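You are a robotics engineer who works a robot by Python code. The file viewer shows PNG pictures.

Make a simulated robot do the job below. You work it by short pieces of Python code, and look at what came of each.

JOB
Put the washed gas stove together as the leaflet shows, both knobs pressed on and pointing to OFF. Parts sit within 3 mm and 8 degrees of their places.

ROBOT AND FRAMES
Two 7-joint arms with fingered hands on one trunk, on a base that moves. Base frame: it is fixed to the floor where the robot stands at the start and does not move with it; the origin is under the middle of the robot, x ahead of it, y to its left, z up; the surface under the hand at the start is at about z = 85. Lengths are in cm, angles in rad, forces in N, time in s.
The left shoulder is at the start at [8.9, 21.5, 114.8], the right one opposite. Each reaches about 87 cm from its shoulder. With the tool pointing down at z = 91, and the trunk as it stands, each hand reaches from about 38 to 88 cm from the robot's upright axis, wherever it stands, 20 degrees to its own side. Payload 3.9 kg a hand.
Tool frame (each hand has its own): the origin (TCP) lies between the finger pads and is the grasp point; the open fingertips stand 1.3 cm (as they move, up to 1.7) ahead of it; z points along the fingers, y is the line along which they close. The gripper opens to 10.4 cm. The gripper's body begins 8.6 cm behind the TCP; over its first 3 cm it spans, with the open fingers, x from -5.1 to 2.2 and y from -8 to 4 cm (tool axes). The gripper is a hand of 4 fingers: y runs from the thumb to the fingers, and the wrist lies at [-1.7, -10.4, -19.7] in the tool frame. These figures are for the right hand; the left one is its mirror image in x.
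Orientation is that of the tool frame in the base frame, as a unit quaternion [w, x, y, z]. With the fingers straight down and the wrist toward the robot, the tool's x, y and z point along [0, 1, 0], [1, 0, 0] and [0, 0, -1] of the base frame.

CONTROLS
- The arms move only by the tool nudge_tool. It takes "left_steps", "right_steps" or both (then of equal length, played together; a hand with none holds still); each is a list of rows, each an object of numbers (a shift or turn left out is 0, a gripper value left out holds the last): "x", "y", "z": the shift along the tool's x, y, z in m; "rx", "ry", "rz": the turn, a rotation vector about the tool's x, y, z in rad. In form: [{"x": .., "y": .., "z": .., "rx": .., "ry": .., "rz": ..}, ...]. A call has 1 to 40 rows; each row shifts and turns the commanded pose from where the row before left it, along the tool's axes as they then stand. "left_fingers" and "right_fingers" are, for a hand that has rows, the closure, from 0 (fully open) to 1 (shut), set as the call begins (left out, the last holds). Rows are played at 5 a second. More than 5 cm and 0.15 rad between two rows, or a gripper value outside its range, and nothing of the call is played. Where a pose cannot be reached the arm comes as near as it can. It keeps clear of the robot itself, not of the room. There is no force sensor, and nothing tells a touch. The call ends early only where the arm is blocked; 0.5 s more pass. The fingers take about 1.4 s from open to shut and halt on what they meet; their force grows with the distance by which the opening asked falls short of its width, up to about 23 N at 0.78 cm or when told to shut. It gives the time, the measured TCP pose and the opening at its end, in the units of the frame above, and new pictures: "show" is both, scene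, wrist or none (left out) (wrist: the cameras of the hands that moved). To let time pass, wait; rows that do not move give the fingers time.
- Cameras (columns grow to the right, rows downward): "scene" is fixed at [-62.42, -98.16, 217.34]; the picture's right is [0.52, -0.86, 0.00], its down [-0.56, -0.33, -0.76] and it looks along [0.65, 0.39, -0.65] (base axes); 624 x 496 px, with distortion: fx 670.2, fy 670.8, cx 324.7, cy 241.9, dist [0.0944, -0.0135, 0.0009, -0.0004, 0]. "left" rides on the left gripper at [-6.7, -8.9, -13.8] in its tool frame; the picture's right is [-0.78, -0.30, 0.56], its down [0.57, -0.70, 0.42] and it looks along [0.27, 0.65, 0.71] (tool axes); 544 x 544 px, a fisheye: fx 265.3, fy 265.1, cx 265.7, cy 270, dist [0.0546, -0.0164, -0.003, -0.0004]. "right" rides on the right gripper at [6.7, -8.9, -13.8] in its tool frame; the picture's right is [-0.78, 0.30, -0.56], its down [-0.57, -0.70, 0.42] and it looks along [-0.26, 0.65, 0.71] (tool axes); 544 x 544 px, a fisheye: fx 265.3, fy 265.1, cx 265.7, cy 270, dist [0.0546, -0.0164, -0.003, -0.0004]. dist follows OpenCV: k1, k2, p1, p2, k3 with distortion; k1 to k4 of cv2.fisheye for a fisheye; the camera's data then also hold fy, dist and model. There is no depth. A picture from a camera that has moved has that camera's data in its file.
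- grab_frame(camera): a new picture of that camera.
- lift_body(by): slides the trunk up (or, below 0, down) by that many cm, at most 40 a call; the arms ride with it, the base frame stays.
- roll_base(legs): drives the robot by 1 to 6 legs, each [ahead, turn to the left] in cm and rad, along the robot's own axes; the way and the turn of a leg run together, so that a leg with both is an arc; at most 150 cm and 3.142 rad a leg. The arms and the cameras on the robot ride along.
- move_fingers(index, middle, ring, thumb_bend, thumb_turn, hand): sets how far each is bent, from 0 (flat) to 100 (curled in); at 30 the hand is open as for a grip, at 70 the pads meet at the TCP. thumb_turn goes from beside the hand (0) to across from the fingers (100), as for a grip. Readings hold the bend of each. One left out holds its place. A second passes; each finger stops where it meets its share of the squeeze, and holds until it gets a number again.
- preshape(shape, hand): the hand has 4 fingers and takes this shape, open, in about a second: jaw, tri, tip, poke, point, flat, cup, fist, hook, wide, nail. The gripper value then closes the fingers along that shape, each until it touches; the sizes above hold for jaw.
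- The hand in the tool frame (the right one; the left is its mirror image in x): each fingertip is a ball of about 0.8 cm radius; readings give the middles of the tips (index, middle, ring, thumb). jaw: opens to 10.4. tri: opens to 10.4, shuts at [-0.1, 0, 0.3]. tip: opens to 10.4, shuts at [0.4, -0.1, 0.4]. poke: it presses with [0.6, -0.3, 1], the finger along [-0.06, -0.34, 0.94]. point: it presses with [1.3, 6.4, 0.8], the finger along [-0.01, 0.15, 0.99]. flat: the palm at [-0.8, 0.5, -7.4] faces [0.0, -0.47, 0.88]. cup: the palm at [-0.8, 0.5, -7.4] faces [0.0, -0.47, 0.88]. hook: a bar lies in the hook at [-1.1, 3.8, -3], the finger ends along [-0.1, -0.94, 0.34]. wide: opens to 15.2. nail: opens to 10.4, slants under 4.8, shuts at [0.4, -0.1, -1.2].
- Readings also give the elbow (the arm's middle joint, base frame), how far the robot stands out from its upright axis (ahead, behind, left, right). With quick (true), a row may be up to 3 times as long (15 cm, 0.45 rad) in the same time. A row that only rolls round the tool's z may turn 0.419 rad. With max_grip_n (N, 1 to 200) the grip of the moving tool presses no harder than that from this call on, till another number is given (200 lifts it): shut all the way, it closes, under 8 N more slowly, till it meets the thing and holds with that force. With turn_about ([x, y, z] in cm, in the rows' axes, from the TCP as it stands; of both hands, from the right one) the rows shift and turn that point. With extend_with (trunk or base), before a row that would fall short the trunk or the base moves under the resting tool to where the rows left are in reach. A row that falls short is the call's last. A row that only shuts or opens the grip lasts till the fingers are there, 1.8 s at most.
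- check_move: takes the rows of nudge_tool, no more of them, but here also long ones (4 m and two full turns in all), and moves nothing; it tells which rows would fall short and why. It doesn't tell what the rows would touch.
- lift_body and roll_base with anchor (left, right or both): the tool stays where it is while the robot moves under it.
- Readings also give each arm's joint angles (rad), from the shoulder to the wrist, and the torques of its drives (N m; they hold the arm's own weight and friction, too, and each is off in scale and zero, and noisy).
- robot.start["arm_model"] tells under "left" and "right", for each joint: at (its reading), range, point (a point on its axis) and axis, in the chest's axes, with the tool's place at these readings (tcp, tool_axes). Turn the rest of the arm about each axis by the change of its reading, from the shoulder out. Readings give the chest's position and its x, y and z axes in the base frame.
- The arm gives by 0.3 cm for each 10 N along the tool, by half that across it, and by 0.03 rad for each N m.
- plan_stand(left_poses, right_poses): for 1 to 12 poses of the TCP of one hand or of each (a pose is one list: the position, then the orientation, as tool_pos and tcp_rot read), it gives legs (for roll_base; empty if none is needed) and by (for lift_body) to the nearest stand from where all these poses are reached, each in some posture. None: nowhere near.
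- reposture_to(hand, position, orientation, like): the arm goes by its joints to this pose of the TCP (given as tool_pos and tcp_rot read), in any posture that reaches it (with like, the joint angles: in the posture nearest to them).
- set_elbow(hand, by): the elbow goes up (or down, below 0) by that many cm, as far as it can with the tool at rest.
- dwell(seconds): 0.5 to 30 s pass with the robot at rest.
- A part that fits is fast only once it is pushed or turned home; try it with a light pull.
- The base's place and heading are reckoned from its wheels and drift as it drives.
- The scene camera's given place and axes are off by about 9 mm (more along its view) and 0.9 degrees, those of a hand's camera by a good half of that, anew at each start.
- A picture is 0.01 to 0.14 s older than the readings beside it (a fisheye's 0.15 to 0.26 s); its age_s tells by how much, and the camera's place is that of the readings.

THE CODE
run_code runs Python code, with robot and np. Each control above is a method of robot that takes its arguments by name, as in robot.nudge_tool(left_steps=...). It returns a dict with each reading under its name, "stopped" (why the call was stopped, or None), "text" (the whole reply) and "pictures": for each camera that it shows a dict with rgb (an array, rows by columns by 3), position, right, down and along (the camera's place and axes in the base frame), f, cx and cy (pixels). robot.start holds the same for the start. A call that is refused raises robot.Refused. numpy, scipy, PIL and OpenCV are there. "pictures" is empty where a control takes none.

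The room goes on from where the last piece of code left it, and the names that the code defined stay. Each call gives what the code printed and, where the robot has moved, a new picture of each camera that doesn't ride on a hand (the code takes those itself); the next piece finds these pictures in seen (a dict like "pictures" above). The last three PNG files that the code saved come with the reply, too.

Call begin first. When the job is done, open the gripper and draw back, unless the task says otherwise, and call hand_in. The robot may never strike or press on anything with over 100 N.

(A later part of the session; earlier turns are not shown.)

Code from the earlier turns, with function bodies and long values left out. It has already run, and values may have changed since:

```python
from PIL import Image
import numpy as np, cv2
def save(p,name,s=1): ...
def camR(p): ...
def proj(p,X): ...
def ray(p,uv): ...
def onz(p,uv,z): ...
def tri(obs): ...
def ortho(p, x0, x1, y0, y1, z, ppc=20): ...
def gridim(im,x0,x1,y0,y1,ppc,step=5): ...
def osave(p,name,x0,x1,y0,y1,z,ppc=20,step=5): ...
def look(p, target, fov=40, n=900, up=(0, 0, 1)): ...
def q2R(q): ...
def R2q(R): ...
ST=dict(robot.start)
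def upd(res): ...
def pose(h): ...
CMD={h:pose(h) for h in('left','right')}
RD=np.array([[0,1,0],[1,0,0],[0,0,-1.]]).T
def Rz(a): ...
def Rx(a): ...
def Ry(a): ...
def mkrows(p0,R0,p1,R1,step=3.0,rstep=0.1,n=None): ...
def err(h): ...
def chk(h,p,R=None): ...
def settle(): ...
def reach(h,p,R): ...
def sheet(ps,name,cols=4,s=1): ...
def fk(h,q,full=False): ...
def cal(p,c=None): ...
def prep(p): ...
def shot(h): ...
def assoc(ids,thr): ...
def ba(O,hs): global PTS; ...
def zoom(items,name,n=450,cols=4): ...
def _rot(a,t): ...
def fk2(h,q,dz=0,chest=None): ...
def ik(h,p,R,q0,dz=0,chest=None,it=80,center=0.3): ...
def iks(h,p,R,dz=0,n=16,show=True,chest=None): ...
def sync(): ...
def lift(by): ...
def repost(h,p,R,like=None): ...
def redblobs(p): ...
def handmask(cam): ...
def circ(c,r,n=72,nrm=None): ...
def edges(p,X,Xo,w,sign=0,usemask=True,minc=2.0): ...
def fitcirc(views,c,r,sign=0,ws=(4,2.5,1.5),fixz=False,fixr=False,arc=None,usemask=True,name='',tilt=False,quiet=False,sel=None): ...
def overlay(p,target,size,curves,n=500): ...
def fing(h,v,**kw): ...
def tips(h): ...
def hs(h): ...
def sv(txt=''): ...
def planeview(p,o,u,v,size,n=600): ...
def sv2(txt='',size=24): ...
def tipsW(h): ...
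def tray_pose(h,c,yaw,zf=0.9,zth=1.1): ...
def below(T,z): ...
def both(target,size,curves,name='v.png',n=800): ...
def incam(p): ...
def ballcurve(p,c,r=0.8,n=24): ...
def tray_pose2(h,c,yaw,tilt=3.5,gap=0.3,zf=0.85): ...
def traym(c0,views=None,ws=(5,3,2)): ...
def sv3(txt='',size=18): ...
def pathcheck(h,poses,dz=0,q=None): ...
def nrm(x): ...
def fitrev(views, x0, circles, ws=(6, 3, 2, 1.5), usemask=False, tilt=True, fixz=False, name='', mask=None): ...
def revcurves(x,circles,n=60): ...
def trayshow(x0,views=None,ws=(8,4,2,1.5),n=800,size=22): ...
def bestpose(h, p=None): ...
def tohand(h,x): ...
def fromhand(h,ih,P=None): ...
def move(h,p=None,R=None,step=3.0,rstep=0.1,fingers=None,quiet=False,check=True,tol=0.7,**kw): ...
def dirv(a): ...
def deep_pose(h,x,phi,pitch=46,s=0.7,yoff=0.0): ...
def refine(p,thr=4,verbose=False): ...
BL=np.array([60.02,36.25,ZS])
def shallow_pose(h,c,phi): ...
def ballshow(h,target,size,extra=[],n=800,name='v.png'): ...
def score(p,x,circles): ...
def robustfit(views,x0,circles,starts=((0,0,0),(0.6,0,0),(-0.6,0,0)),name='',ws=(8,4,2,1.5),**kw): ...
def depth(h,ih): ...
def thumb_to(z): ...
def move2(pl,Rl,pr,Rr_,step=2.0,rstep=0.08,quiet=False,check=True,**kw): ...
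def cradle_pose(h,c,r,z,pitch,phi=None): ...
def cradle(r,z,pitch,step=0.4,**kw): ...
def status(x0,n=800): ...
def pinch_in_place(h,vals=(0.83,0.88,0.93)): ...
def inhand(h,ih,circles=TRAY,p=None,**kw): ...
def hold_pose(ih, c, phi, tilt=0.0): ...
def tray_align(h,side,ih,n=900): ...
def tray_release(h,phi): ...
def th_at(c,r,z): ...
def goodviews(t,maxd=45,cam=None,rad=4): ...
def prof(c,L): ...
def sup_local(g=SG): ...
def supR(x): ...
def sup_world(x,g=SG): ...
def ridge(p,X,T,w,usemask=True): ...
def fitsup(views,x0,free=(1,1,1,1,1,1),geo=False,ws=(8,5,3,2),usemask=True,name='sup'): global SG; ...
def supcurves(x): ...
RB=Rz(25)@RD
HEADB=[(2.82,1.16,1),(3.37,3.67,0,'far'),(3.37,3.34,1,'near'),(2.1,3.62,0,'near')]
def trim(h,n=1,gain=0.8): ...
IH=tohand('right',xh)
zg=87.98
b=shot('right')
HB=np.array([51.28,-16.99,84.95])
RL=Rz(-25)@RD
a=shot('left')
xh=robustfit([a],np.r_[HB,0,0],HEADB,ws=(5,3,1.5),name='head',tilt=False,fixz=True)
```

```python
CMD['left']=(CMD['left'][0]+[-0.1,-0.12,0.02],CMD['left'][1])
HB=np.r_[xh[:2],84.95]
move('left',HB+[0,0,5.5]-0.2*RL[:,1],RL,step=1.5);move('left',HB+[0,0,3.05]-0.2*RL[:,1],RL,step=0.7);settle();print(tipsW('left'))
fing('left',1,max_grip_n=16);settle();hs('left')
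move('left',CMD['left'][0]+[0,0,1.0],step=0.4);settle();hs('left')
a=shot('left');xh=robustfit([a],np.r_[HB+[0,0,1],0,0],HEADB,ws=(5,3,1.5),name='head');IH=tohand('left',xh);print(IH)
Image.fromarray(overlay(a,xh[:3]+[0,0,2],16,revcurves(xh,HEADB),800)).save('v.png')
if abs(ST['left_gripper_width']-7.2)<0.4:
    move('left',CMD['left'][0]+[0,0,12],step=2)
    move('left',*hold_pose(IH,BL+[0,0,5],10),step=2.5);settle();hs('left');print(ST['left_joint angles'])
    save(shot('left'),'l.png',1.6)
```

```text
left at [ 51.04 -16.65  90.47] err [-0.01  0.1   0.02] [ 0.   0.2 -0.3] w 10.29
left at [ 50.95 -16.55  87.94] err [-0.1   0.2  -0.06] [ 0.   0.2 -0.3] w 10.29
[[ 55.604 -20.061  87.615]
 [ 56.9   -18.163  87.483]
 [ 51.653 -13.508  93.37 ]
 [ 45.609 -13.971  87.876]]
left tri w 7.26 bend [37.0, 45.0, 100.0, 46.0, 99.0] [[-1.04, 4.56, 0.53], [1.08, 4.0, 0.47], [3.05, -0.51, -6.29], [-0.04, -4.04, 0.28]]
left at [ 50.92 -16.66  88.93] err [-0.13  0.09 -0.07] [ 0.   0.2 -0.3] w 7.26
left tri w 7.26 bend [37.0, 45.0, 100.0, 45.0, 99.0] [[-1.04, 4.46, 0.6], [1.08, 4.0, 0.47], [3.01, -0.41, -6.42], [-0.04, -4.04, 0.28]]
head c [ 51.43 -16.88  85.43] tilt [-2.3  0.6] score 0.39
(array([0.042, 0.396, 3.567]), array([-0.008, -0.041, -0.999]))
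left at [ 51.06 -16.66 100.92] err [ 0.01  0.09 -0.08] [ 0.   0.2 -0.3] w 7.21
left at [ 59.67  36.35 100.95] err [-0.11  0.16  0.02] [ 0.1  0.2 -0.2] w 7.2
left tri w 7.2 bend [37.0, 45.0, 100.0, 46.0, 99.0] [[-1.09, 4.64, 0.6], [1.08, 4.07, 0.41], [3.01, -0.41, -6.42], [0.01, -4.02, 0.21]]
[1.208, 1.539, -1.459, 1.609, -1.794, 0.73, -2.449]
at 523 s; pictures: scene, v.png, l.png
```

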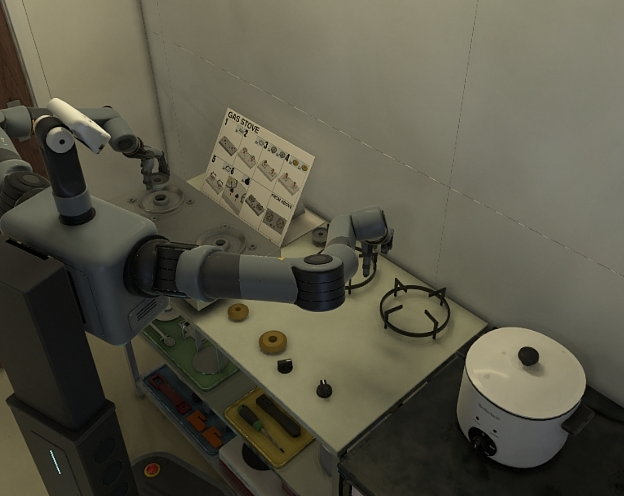

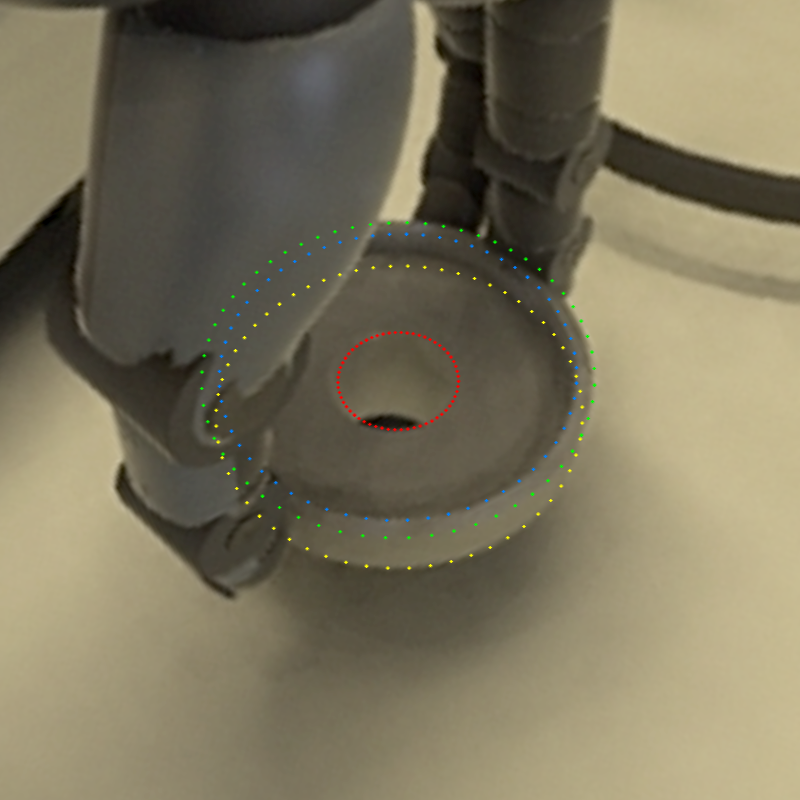

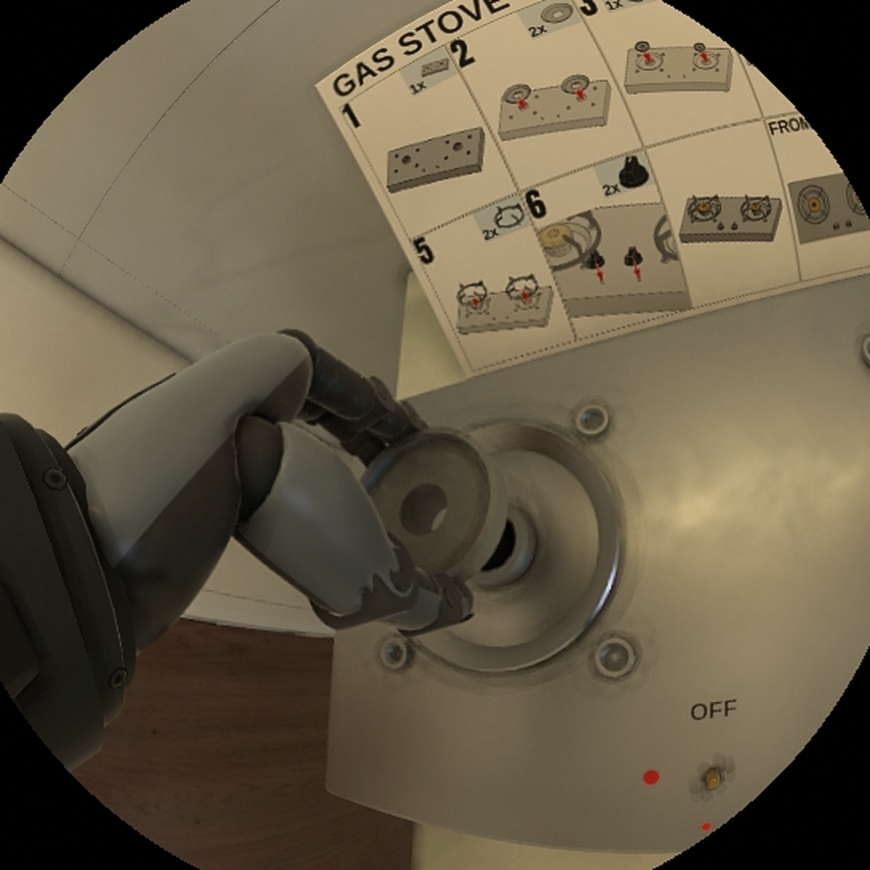

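```python
fing('right',0.6)
for p,R in [([55,-8,110],Rz(15)@RD),([57,16,102],Rz(25)@RD@Rx(-22))]:
    ok,t=reach('right',p,R);print(t[:300])
    if ok: move('right',p,R)
settle();print(ST['right_joint angles'])
a=refine(shot('left'),verbose=True);b=refine(shot('right'),verbose=True)
xh=robustfit([a,b],fromhand('left',(np.array([0,0.25,3.2]),np.array([0,0,-1.]))),HEADB,ws=(5,3,1.5),name='head');IH=tohand('left',xh);print(IH)
sheet([overlay(p,xh[:3]+[0,0,0],16,revcurves(xh,HEADB+[(0,1.5)])+[circ(BL+[0,0,1.6],1.8,40)],800) for p in(a,b)],'v.png',2)
```

```text
every row is in reach
right fingertips at the last pose, as now bent (base frame): [[57.4, -6.4, 109.7], [58.0, -8.3, 109.7], [55.0, -11.1, 115.5], [52.0, -8.8, 109.8]]
right at [ 54.93  -7.99 110.05] err [-0.07  0.01  0.05] [-0.1  0.1  0.1] w 4.08
every row is in reach
right fingertips at the last pose, as now bent (base frame): [[59.0, 18.0, 102.8], [59.9, 16.2, 102.8], [55.7, 12.2, 106.8], [54.5, 14.9, 100.7]]
right at [ 56.83  16.03 102.08] err [-0.17  0.03  0.08] [-0.1  0.  -0.1] w 4.1
[1.171, 0.463, -1.477, 1.752, 0.126, -1.079, 1.522]
refine 10 [ 0.059  0.074 -0.056] [-0.065  0.002 -0.036]
refine 4 [-0.091  0.055 -0.126] [-0.063 -0.11   0.123]
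head c [59.94 36.27 97.58] tilt [ 3.3 -2.2] score 0.44
(array([0.079, 0.311, 3.34 ]), array([-0.056,  0.009, -0.998]))
at 531 s; pictures: scene, v.png
```

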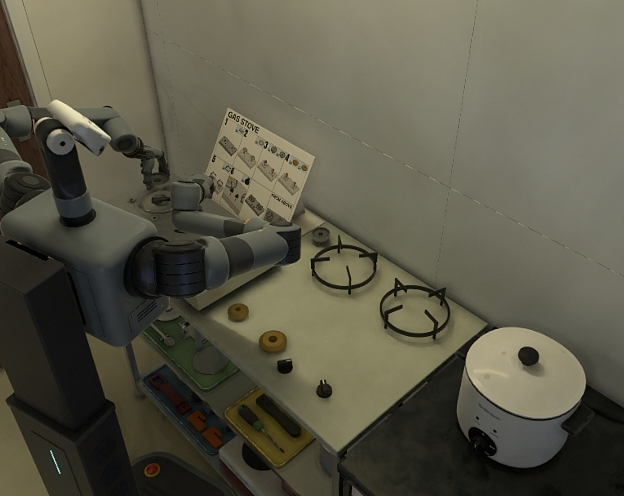

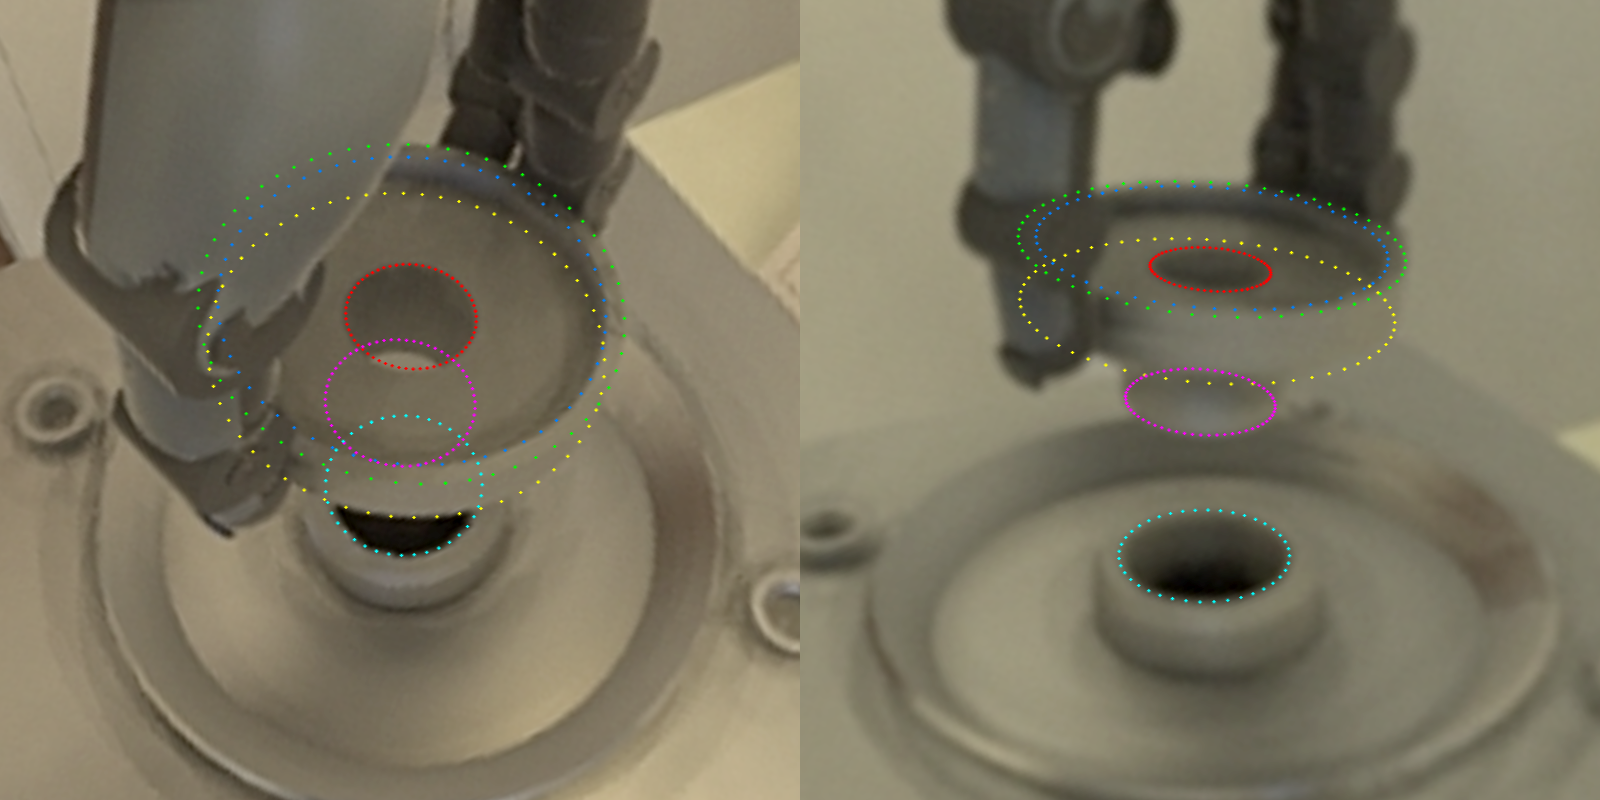

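```python
import inspect
p,R=hold_pose(IH,BL+[0,0,2.3],10)
print(p,R.round(2))
move('left',p,R,step=1.0)
settle()
x=fromhand('left',IH)
a,b=both(BL+[0,0,3],14,revcurves(x,HEADB)+[circ(BL+[0,0,1.6],1.8),circ(x[:3],1.55,nrm=nrm(x))])
x=robustfit([refine(a),refine(b)],x,HEADB,name='head')
save(shot('scene'),'s.png',2)
```

```text
[59.667 36.297 97.987] [[-0.17  0.98  0.02]
 [ 0.98  0.17 -0.05]
 [-0.06  0.01 -1.  ]]
left at [59.66 36.32 98.06] err [-0.01  0.02  0.07] [ 0.3  0.2 -0.2] w 7.39
head c [60.04 36.14 94.72] tilt [-0.4  0.1] score 0.44
at 533 s; pictures: scene, v.png, s.png
```

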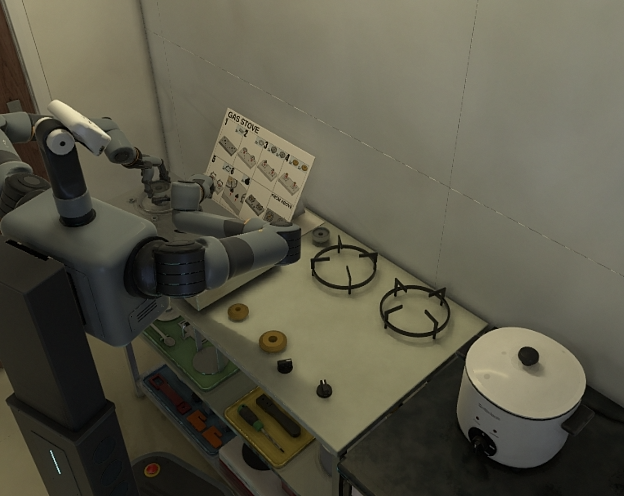

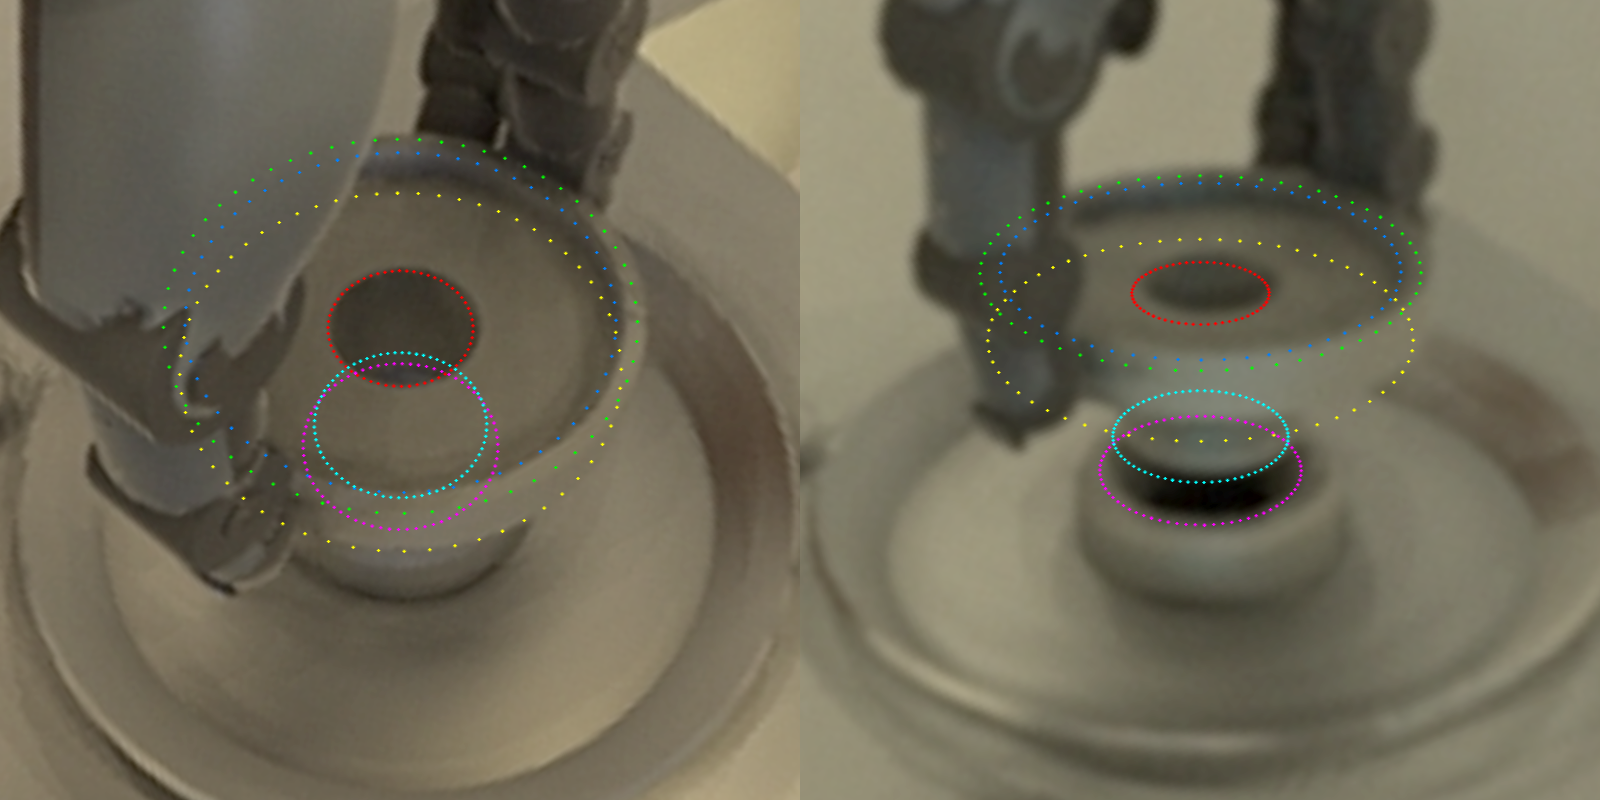

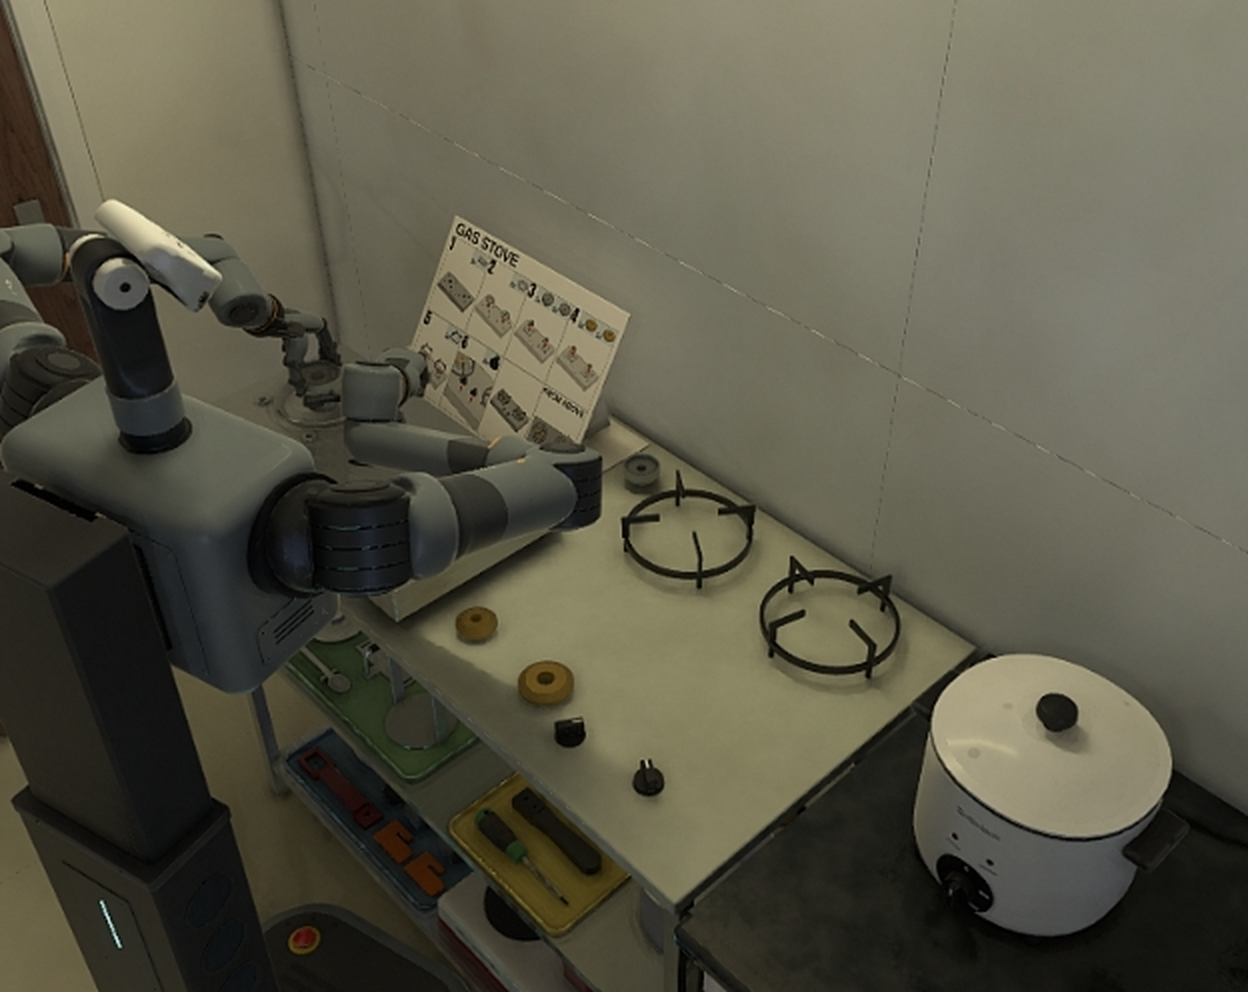

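```python
p,R=CMD['left'];p=p+[0,0.06,0]
for dz in [0.6,1.1,1.5,1.9,2.2,2.5]:
    move('left',p-[0,0,dz],R,step=0.4,quiet=True);settle()
    e,er=err('left');print(dz,e.round(2),er.round(1),ST['left_gripper_width'],np.round(ST['left_joint torques'],1))
    if e[2]>0.22: break
x=fromhand('left',IH)
a,b=both(BL+[0,0,2.5],14,revcurves(x,HEADB))
x=robustfit([refine(a),refine(b)],x,HEADB,name='head')
```

```text
0.6 [-0.15  0.14 -0.04] [ 0.4  0.4 -0.3] 7.32 [14.5  8.   9.4 -1.   0.6 -0.6  0. ]
1.1 [0.01 0.09 0.11] [ 0.5  0.2 -0.2] 7.3 [14.6  7.6  8.6 -1.3  0.6 -0.7  0. ]
1.5 [ 0.01 -0.05  0.05] [ 0.4  0.3 -0.2] 7.2 [14.4  7.8  8.3 -0.7  0.6 -0.6  0. ]
1.9 [-0.04  0.07 -0.01] [ 0.4  0.3 -0.2] 7.34 [14.3  8.2  8.1 -0.7  0.6 -0.6  0. ]
2.2 [0.03 0.08 0.09] [ 0.4  0.3 -0.2] 7.24 [14.8  7.7  8.6 -1.   0.7 -0.6 -0. ]
2.5 [-0.01  0.06  0.16] [ 0.5  0.1 -0.3] 7.15 [12.3  7.5  6.9 -0.5  0.6 -0.3 -0.1]
head c [59.99 36.2  92.5 ] tilt [0.  0.1] score 0.45
at 542 s; pictures: scene, v.png
```

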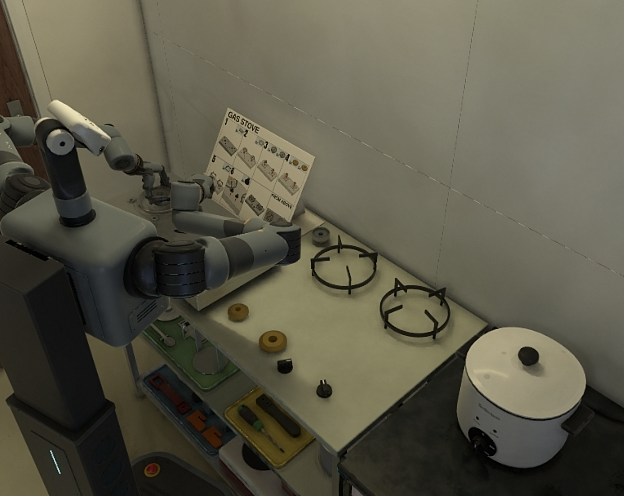

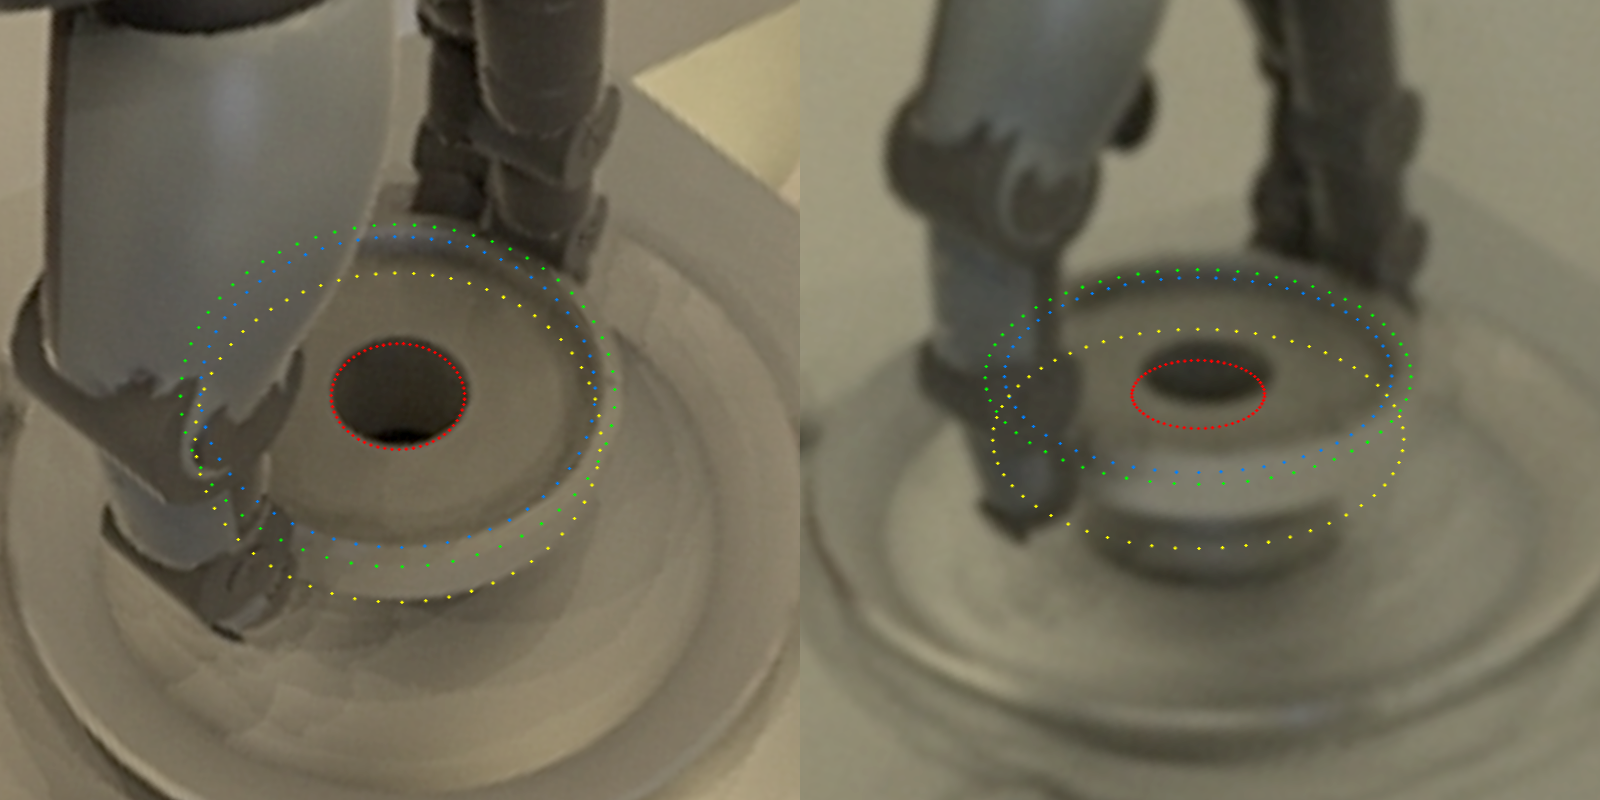

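```python
p,R=CMD['left']
move('left',p+[0,0,0.1],R,quiet=True)
fing('left',0.12);settle();hs('left')
move('left',p+[0,0,6],R,step=1.5)
settle()
x0=np.r_[BL+[0,0,0.15],0,0]
a,b=both(BL+[0,0,2.5],14,revcurves(x0,HEADB))
x=robustfit([refine(a),refine(b)],x0,HEADB,name='head')
x=robustfit([(a),(b)],x0,HEADB,name='head')
```

```text
left tri w 9.18 bend [35.0, 35.0, 95.0, 34.0, 98.0] [[-1.19, 5.36, 0.37], [1.14, 5.3, 0.38], [3.05, -0.67, -5.41], [0.0, -5.52, 0.37]]
left at [ 59.66  36.52 101.55] err [-0.01  0.16  0.06] [ 0.2  0.1 -0.2] w 9.12
head c [59.95 36.14 92.54] tilt [0.1 0.7] score 0.50
head c [59.85 36.22 92.69] tilt [ 1.7 -0.9] score 0.42
at 547 s; pictures: scene, v.png
```

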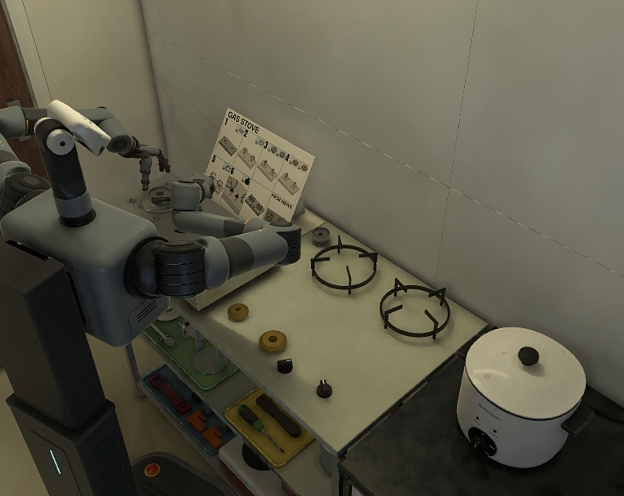

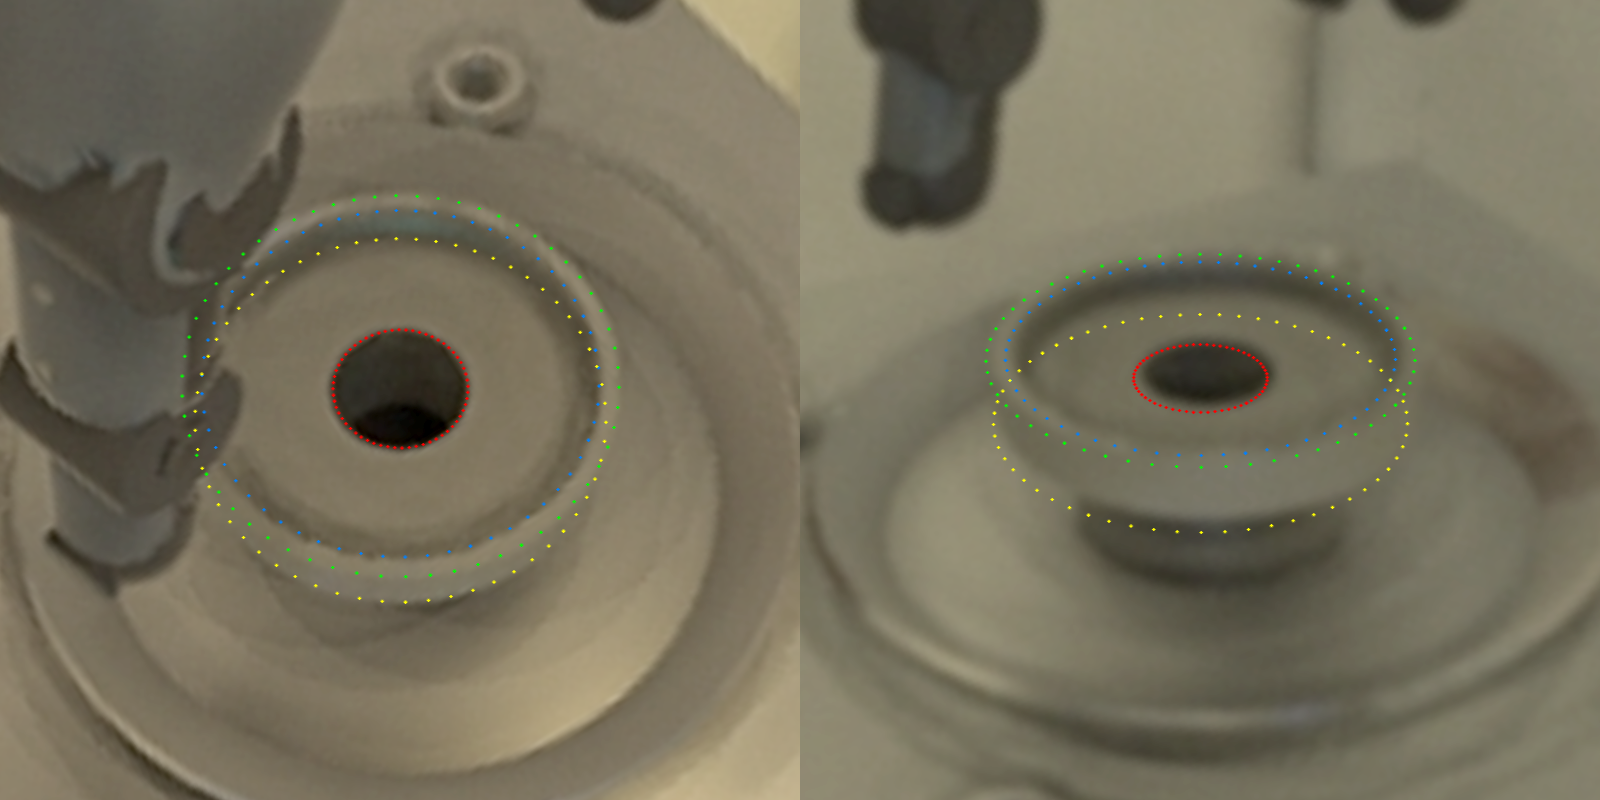

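```python
move('left',[55,36,112],Rz(10)@RD)
move('right',[57,5,112],Rz(15)@RD@Rx(-10))
HS=np.array([77.41,-12.26,84.95])
for dz in (-4,-8,-12):
  for yaw,pit in ((5,0),(15,0),(25,0)):
    print(dz,yaw,pit); pathcheck('right',[([70,-12,100],Rz(yaw)@RD@Rx(pit)),(HS+[0,0,2.9],Rz(yaw)@RD@Rx(pit))],dz=dz)
print(goodviews(HS+[0,0,3]))
```

```text
left at [ 55.09  35.91 112.06] err [ 0.09 -0.09  0.06] [ 0.2  0.  -0.2] w 9.12
right at [ 56.84   4.96 112.14] err [-0.16 -0.04  0.14] [0.2 0.1 0.1] w 4.1
-4 5 0
[ 70. -12. 100.] [ 1.19  0.89 -1.25  1.61  0.88 -1.05  1.04] err 0.00 margin 0.50 elbow [ 33. -37. 121.] wrist [ 60. -15. 120.]
[ 77.4 -12.3  87.9] [ 1.09  0.47 -1.17  0.91  0.81 -0.8   0.76] err 0.00 margin 0.87 elbow [ 35. -28. 114.] wrist [ 67. -15. 108.]
-4 15 0
[ 70. -12. 100.] [ 1.17  0.91 -1.21  1.6   0.98 -0.97  0.82] err 0.00 margin 0.50 elbow [ 33. -38. 121.] wrist [ 60. -16. 120.]
[ 77.4 -12.3  87.9] [ 1.09  0.48 -1.14  0.89  0.96 -0.75  0.48] err 0.00 margin 0.86 elbow [ 35. -28. 114.] wrist [ 68. -17. 108.]
-4 25 0
[ 70. -12. 100.] [ 1.17  0.92 -1.18  1.57  1.11 -0.9   0.56] err 0.00 margin 0.50 elbow [ 33. -38. 121.] wrist [ 61. -18. 120.]
[ 77.4 -12.3  87.9] [ 1.1   0.46 -1.08  0.83  1.14 -0.73  0.14] err 0.00 margin 0.79 elbow [ 35. -27. 115.] wrist [ 69. -18. 108.]
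-8 5 0
[ 70. -12. 100.] [ 1.28  0.93 -1.27  1.64  0.97 -1.08  1.03] err 0.00 margin 0.50 elbow [ 33. -38. 120.] wrist [ 60. -15. 120.]
[ 77.4 -12.3  87.9] [ 1.14  0.55 -1.19  1.03  0.86 -0.87  0.79] err 0.00 margin 0.95 elbow [ 35. -29. 112.] wrist [ 67. -15. 108.]
-8 15 0
[ 70. -12. 100.] [ 1.26  0.95 -1.22  1.62  1.06 -1.01  0.81] err 0.00 margin 0.50 elbow [ 33. -38. 120.] wrist [ 60. -16. 120.]
[ 77.4 -12.3  87.9] [ 1.13  0.56 -1.15  1.01  0.99 -0.81  0.52] err 0.00 margin 0.96 elbow [ 35. -30. 112.] wrist [ 68. -17. 108.]
-8 25 0
[ 70. -12. 100.] [ 1.24  0.95 -1.18  1.59  1.18 -0.95  0.55] err 0.00 margin 0.49 elbow [ 33. -39. 120.] wrist [ 61. -18. 120.]
[ 77.4 -12.3  87.9] [ 1.14  0.54 -1.09  0.95  1.15 -0.8   0.2 ] err 0.00 margin 0.92 elbow [ 36. -29. 112.] wrist [ 69. -18. 108.]
-12 5 0
[ 70. -12. 100.] [ 1.38  0.97 -1.28  1.65  1.07 -1.11  1.02] err 0.00 margin 0.51 elbow [ 33. -38. 119.] wrist [ 60. -15. 120.]
[ 77.4 -12.3  87.9] [ 1.2   0.61 -1.21  1.11  0.92 -0.92  0.8 ] err 0.00 margin 0.93 elbow [ 36. -31. 110.] wrist [ 67. -15. 108.]
-12 15 0
[ 70. -12. 100.] [ 1.34  0.98 -1.23  1.63  1.15 -1.04  0.79] err 0.00 margin 0.51 elbow [ 33. -38. 118.] wrist [ 60. -16. 120.]
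[ 77.4 -12.3  87.9] [ 1.19  0.62 -1.16  1.09  1.03 -0.87  0.54] err 0.00 margin 0.96 elbow [ 36. -31. 110.] wrist [ 68. -17. 108.]
-12 25 0
[ 70. -12. 100.] [ 1.32  0.98 -1.18  1.6   1.26 -1.    0.54] err 0.00 margin 0.51 elbow [ 33. -39. 118.] wrist [ 61. -18. 120.]
[ 77.4 -12.3  87.9] [ 1.18  0.61 -1.1   1.03  1.18 -0.85  0.24] err 0.00 margin 0.99 elbow [ 36. -31. 110.] wrist [ 69. -18. 108.]
[(5, 'l', 40, 46), (18, 'r', 45, 45), (40, 'r', 44, 19), (70, 'r', 45, 39), (74, 'r', 41, 18)]
at 550 s; pictures: scene
```

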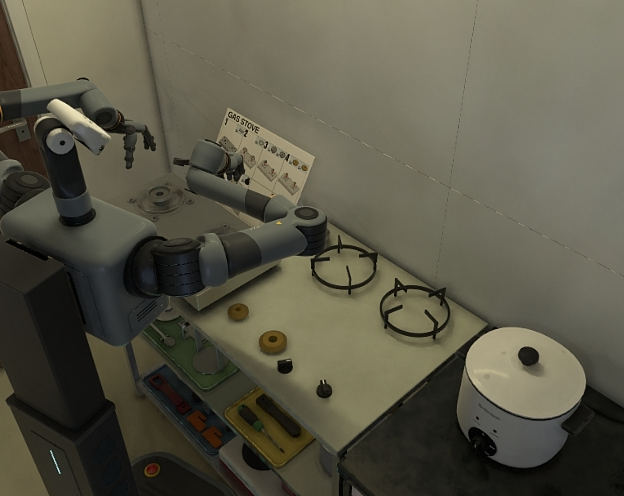

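```python
lift(-6)
move('right',[62,-14,104],Rz(8)@RD,fingers=0.27)
move('right',[73,-13.5,97.5],Rz(8)@RD)
settle();hs('right')
move('left',[52,12,108],Rz(-30)@RD@Rx(-15))
settle()
HEADS=[(2.7,0.75,1),(3.25,2.9,0,'far'),(3.25,2.6,1,'near'),(1.95,2.85,0,'near')]
a,b=both(HS+[0,0,2],14,revcurves(np.r_[HS,0,0],HEADS))
sheet([a,b],'raw.png',2,1.5)
```

```text
chest [0.02, 0.02, 122.26] [(array([-0.06, -0.03,  0.08]), array([ 0.161,  0.014, -0.183])), (array([-0.21,  0.12, -0.  ]), array([ 0.227, -0.041,  0.197]))]
right at [ 61.92 -13.93 104.07] err [-0.08  0.07  0.07] [ 0.2 -0.1  0.1] w 7.66
right at [ 72.71 -13.45  97.58] err [-0.29  0.05  0.08] [0.2 0.  0.1] w 7.66
right tri w 7.66 bend [41.0, 41.0, 95.0, 40.0, 99.0] [[1.1, 4.53, 0.41], [-1.12, 4.49, 0.41], [-3.0, -0.66, -5.39], [0.0, -4.68, 0.3]]
left at [ 51.89  12.02 108.07] err [-0.11  0.02  0.07] [0.1 0.4 0.1] w 9.12
at 558 s; pictures: scene, v.png, raw.png
```

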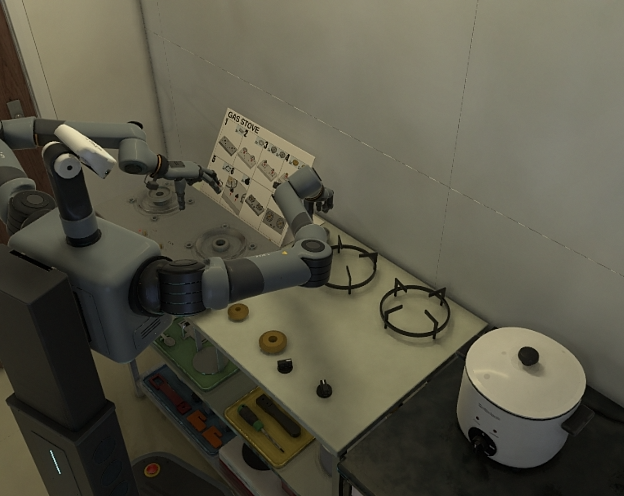

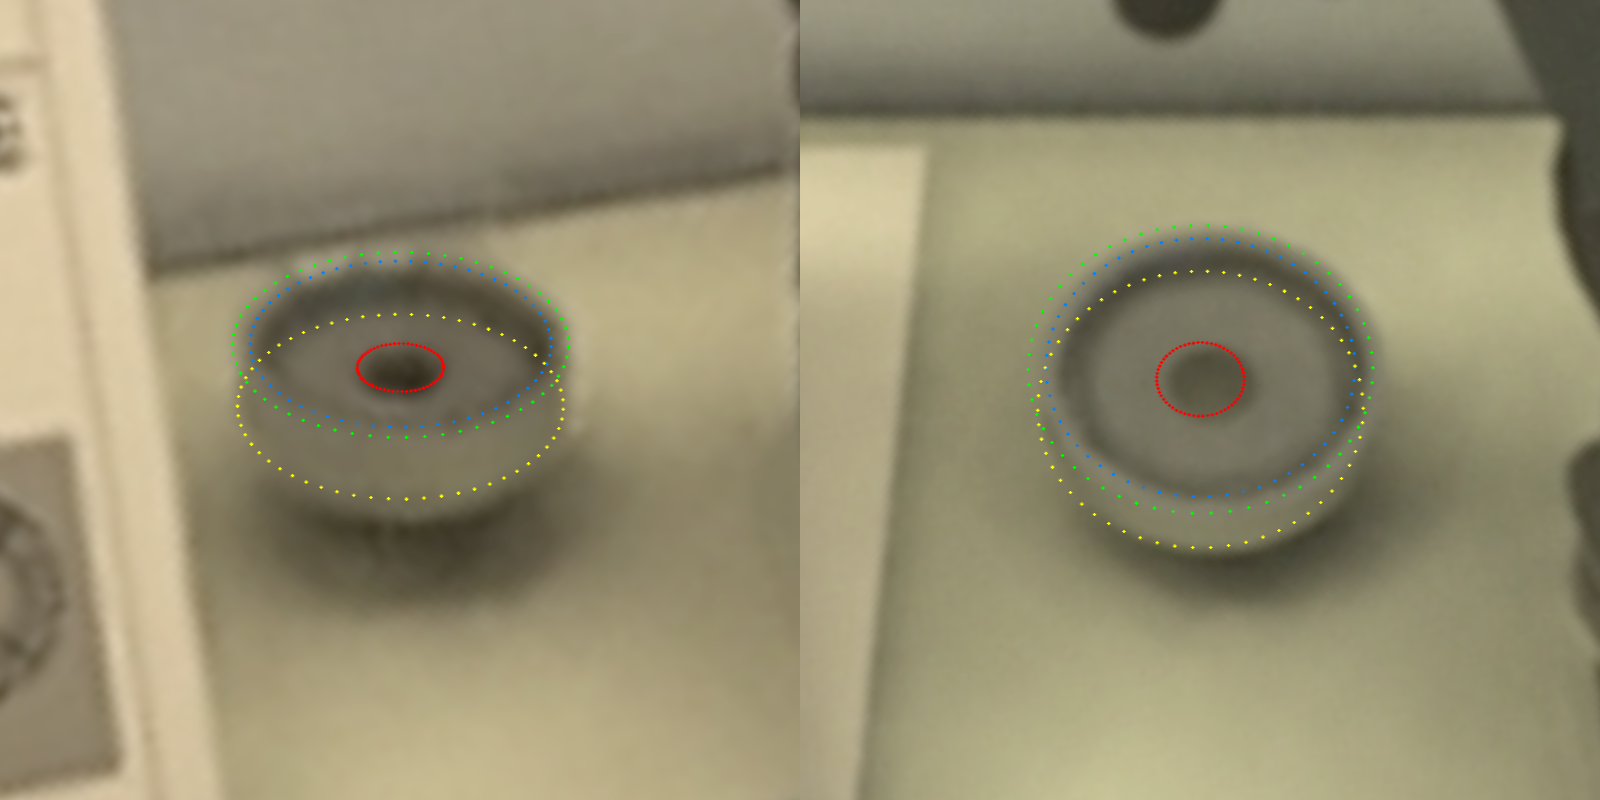

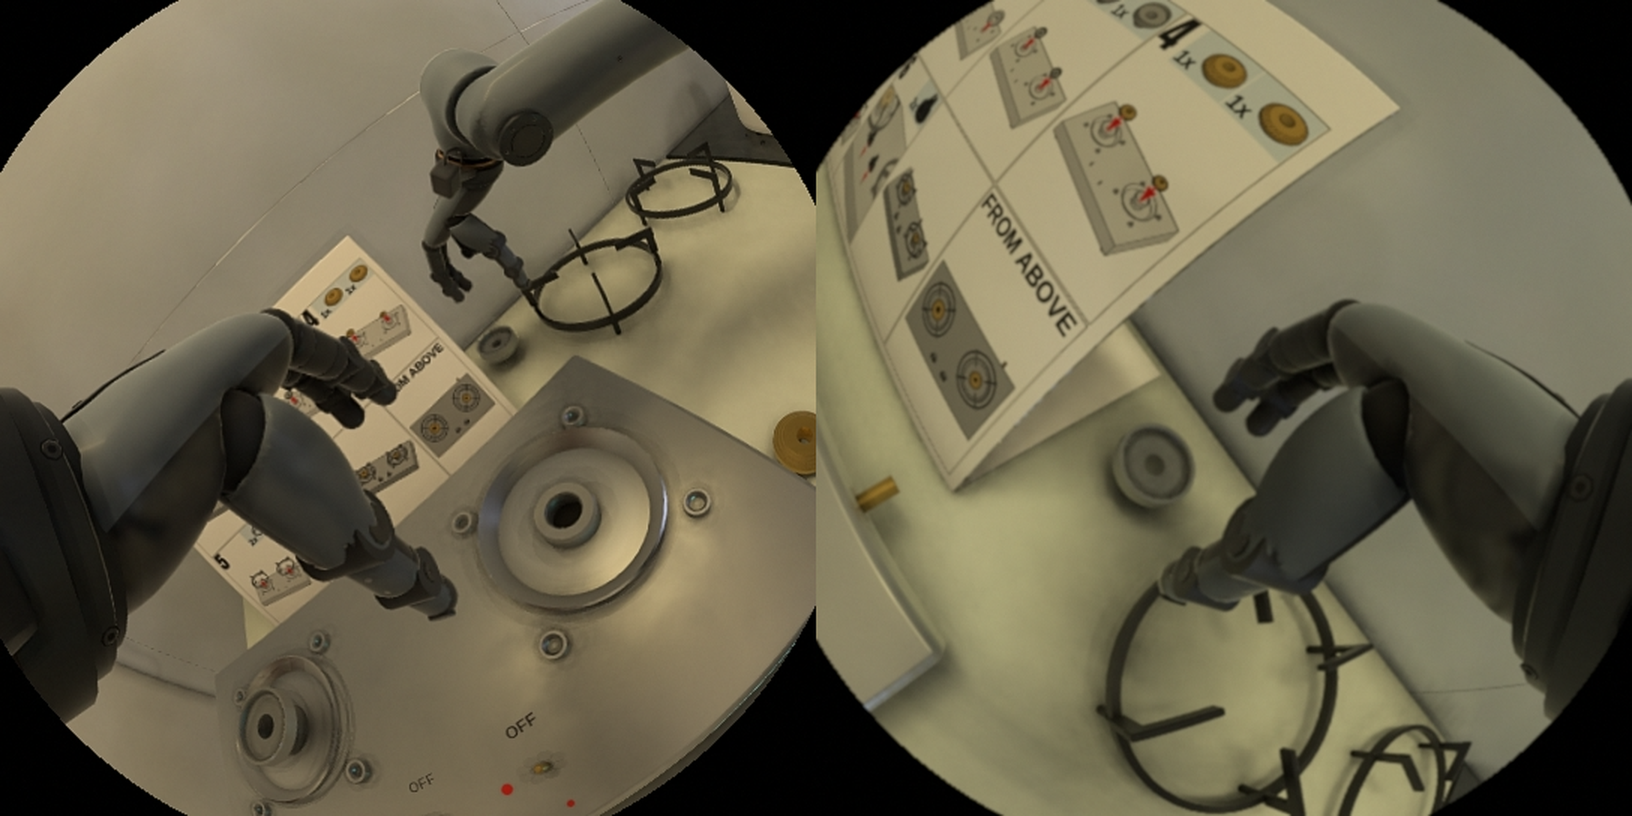

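```python
vs=[refine(a),b]
h1=fitcirc(vs,HS+[0,0,2.6],0.75,sign=1,name='hole',usemask=False)
h2=fitcirc(vs,HS+[0,0,3.25],2.6,sign=1,name='inner',usemask=False)
h3=fitcirc(vs,HS+[0,0,1.6],2.85,sign=0,arc='near',name='low',usemask=False,fixr=True)
hr=fitcirc([b],np.r_[HS[:2],88.2],2.6,sign=1,name='inner R',usemask=False,fixz=True)
Rg=Rz(8)@RD
c=hr[:2]
move('right',[c[0]+0.15,c[1],93],Rg,step=1.5);settle()
a,b=ballshow('right',HS+[0,0,4],18,revcurves(np.r_[c,84.95,0,0],HEADS))
```

```text
hole c [ 77.34 -12.43  87.51] r 0.77  n [72, 72] med 0.26
inner c [ 77.55 -12.55  88.01] r 2.73  n [70, 63] med 0.27
low c [ 77.51 -12.47  86.45] r 2.85  n [37, 28] med 0.21
inner R c [ 77.41 -12.53  88.2 ] r 2.72  n [62] med 0.28
right at [ 77.44 -12.41  92.88] err [-0.12  0.12 -0.12] [0.2 0.  0.2] w 7.66
at 560 s; pictures: scene, v.png
```

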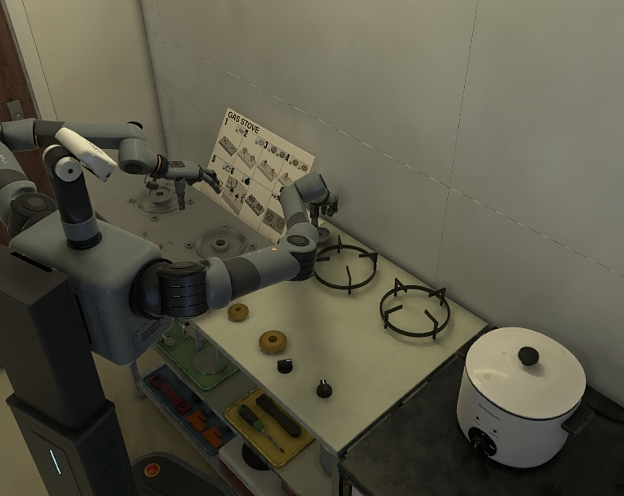

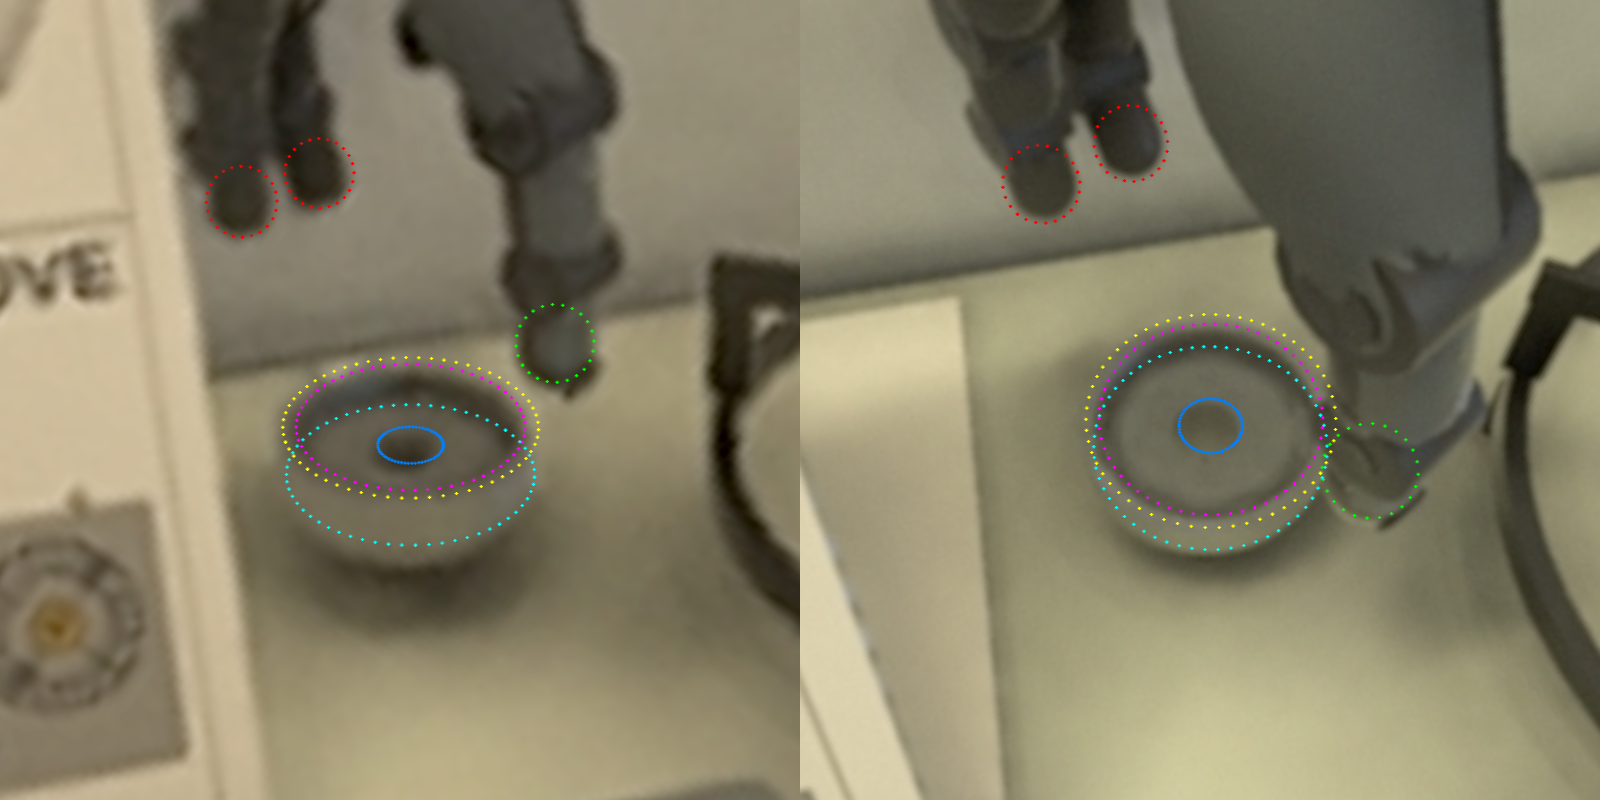

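```python
move('right',[c[0]+0.15,c[1]+0.05,87.8],Rg,step=1.0);settle()
print(tipsW('right').round(2))
a,b=ballshow('right',HS+[0,0,3],14,revcurves(np.r_[c,84.95,0,0],HEADS))
```

```text
right at [ 77.38 -12.45  87.75] err [-0.18  0.03 -0.05] [0.2 0.  0.1] w 7.66
[[ 81.72 -10.69  87.37]
 [ 81.99 -12.89  87.37]
 [ 77.16 -15.5   93.16]
 [ 72.76 -13.08  87.48]]
at 562 s; pictures: scene, v.png
```

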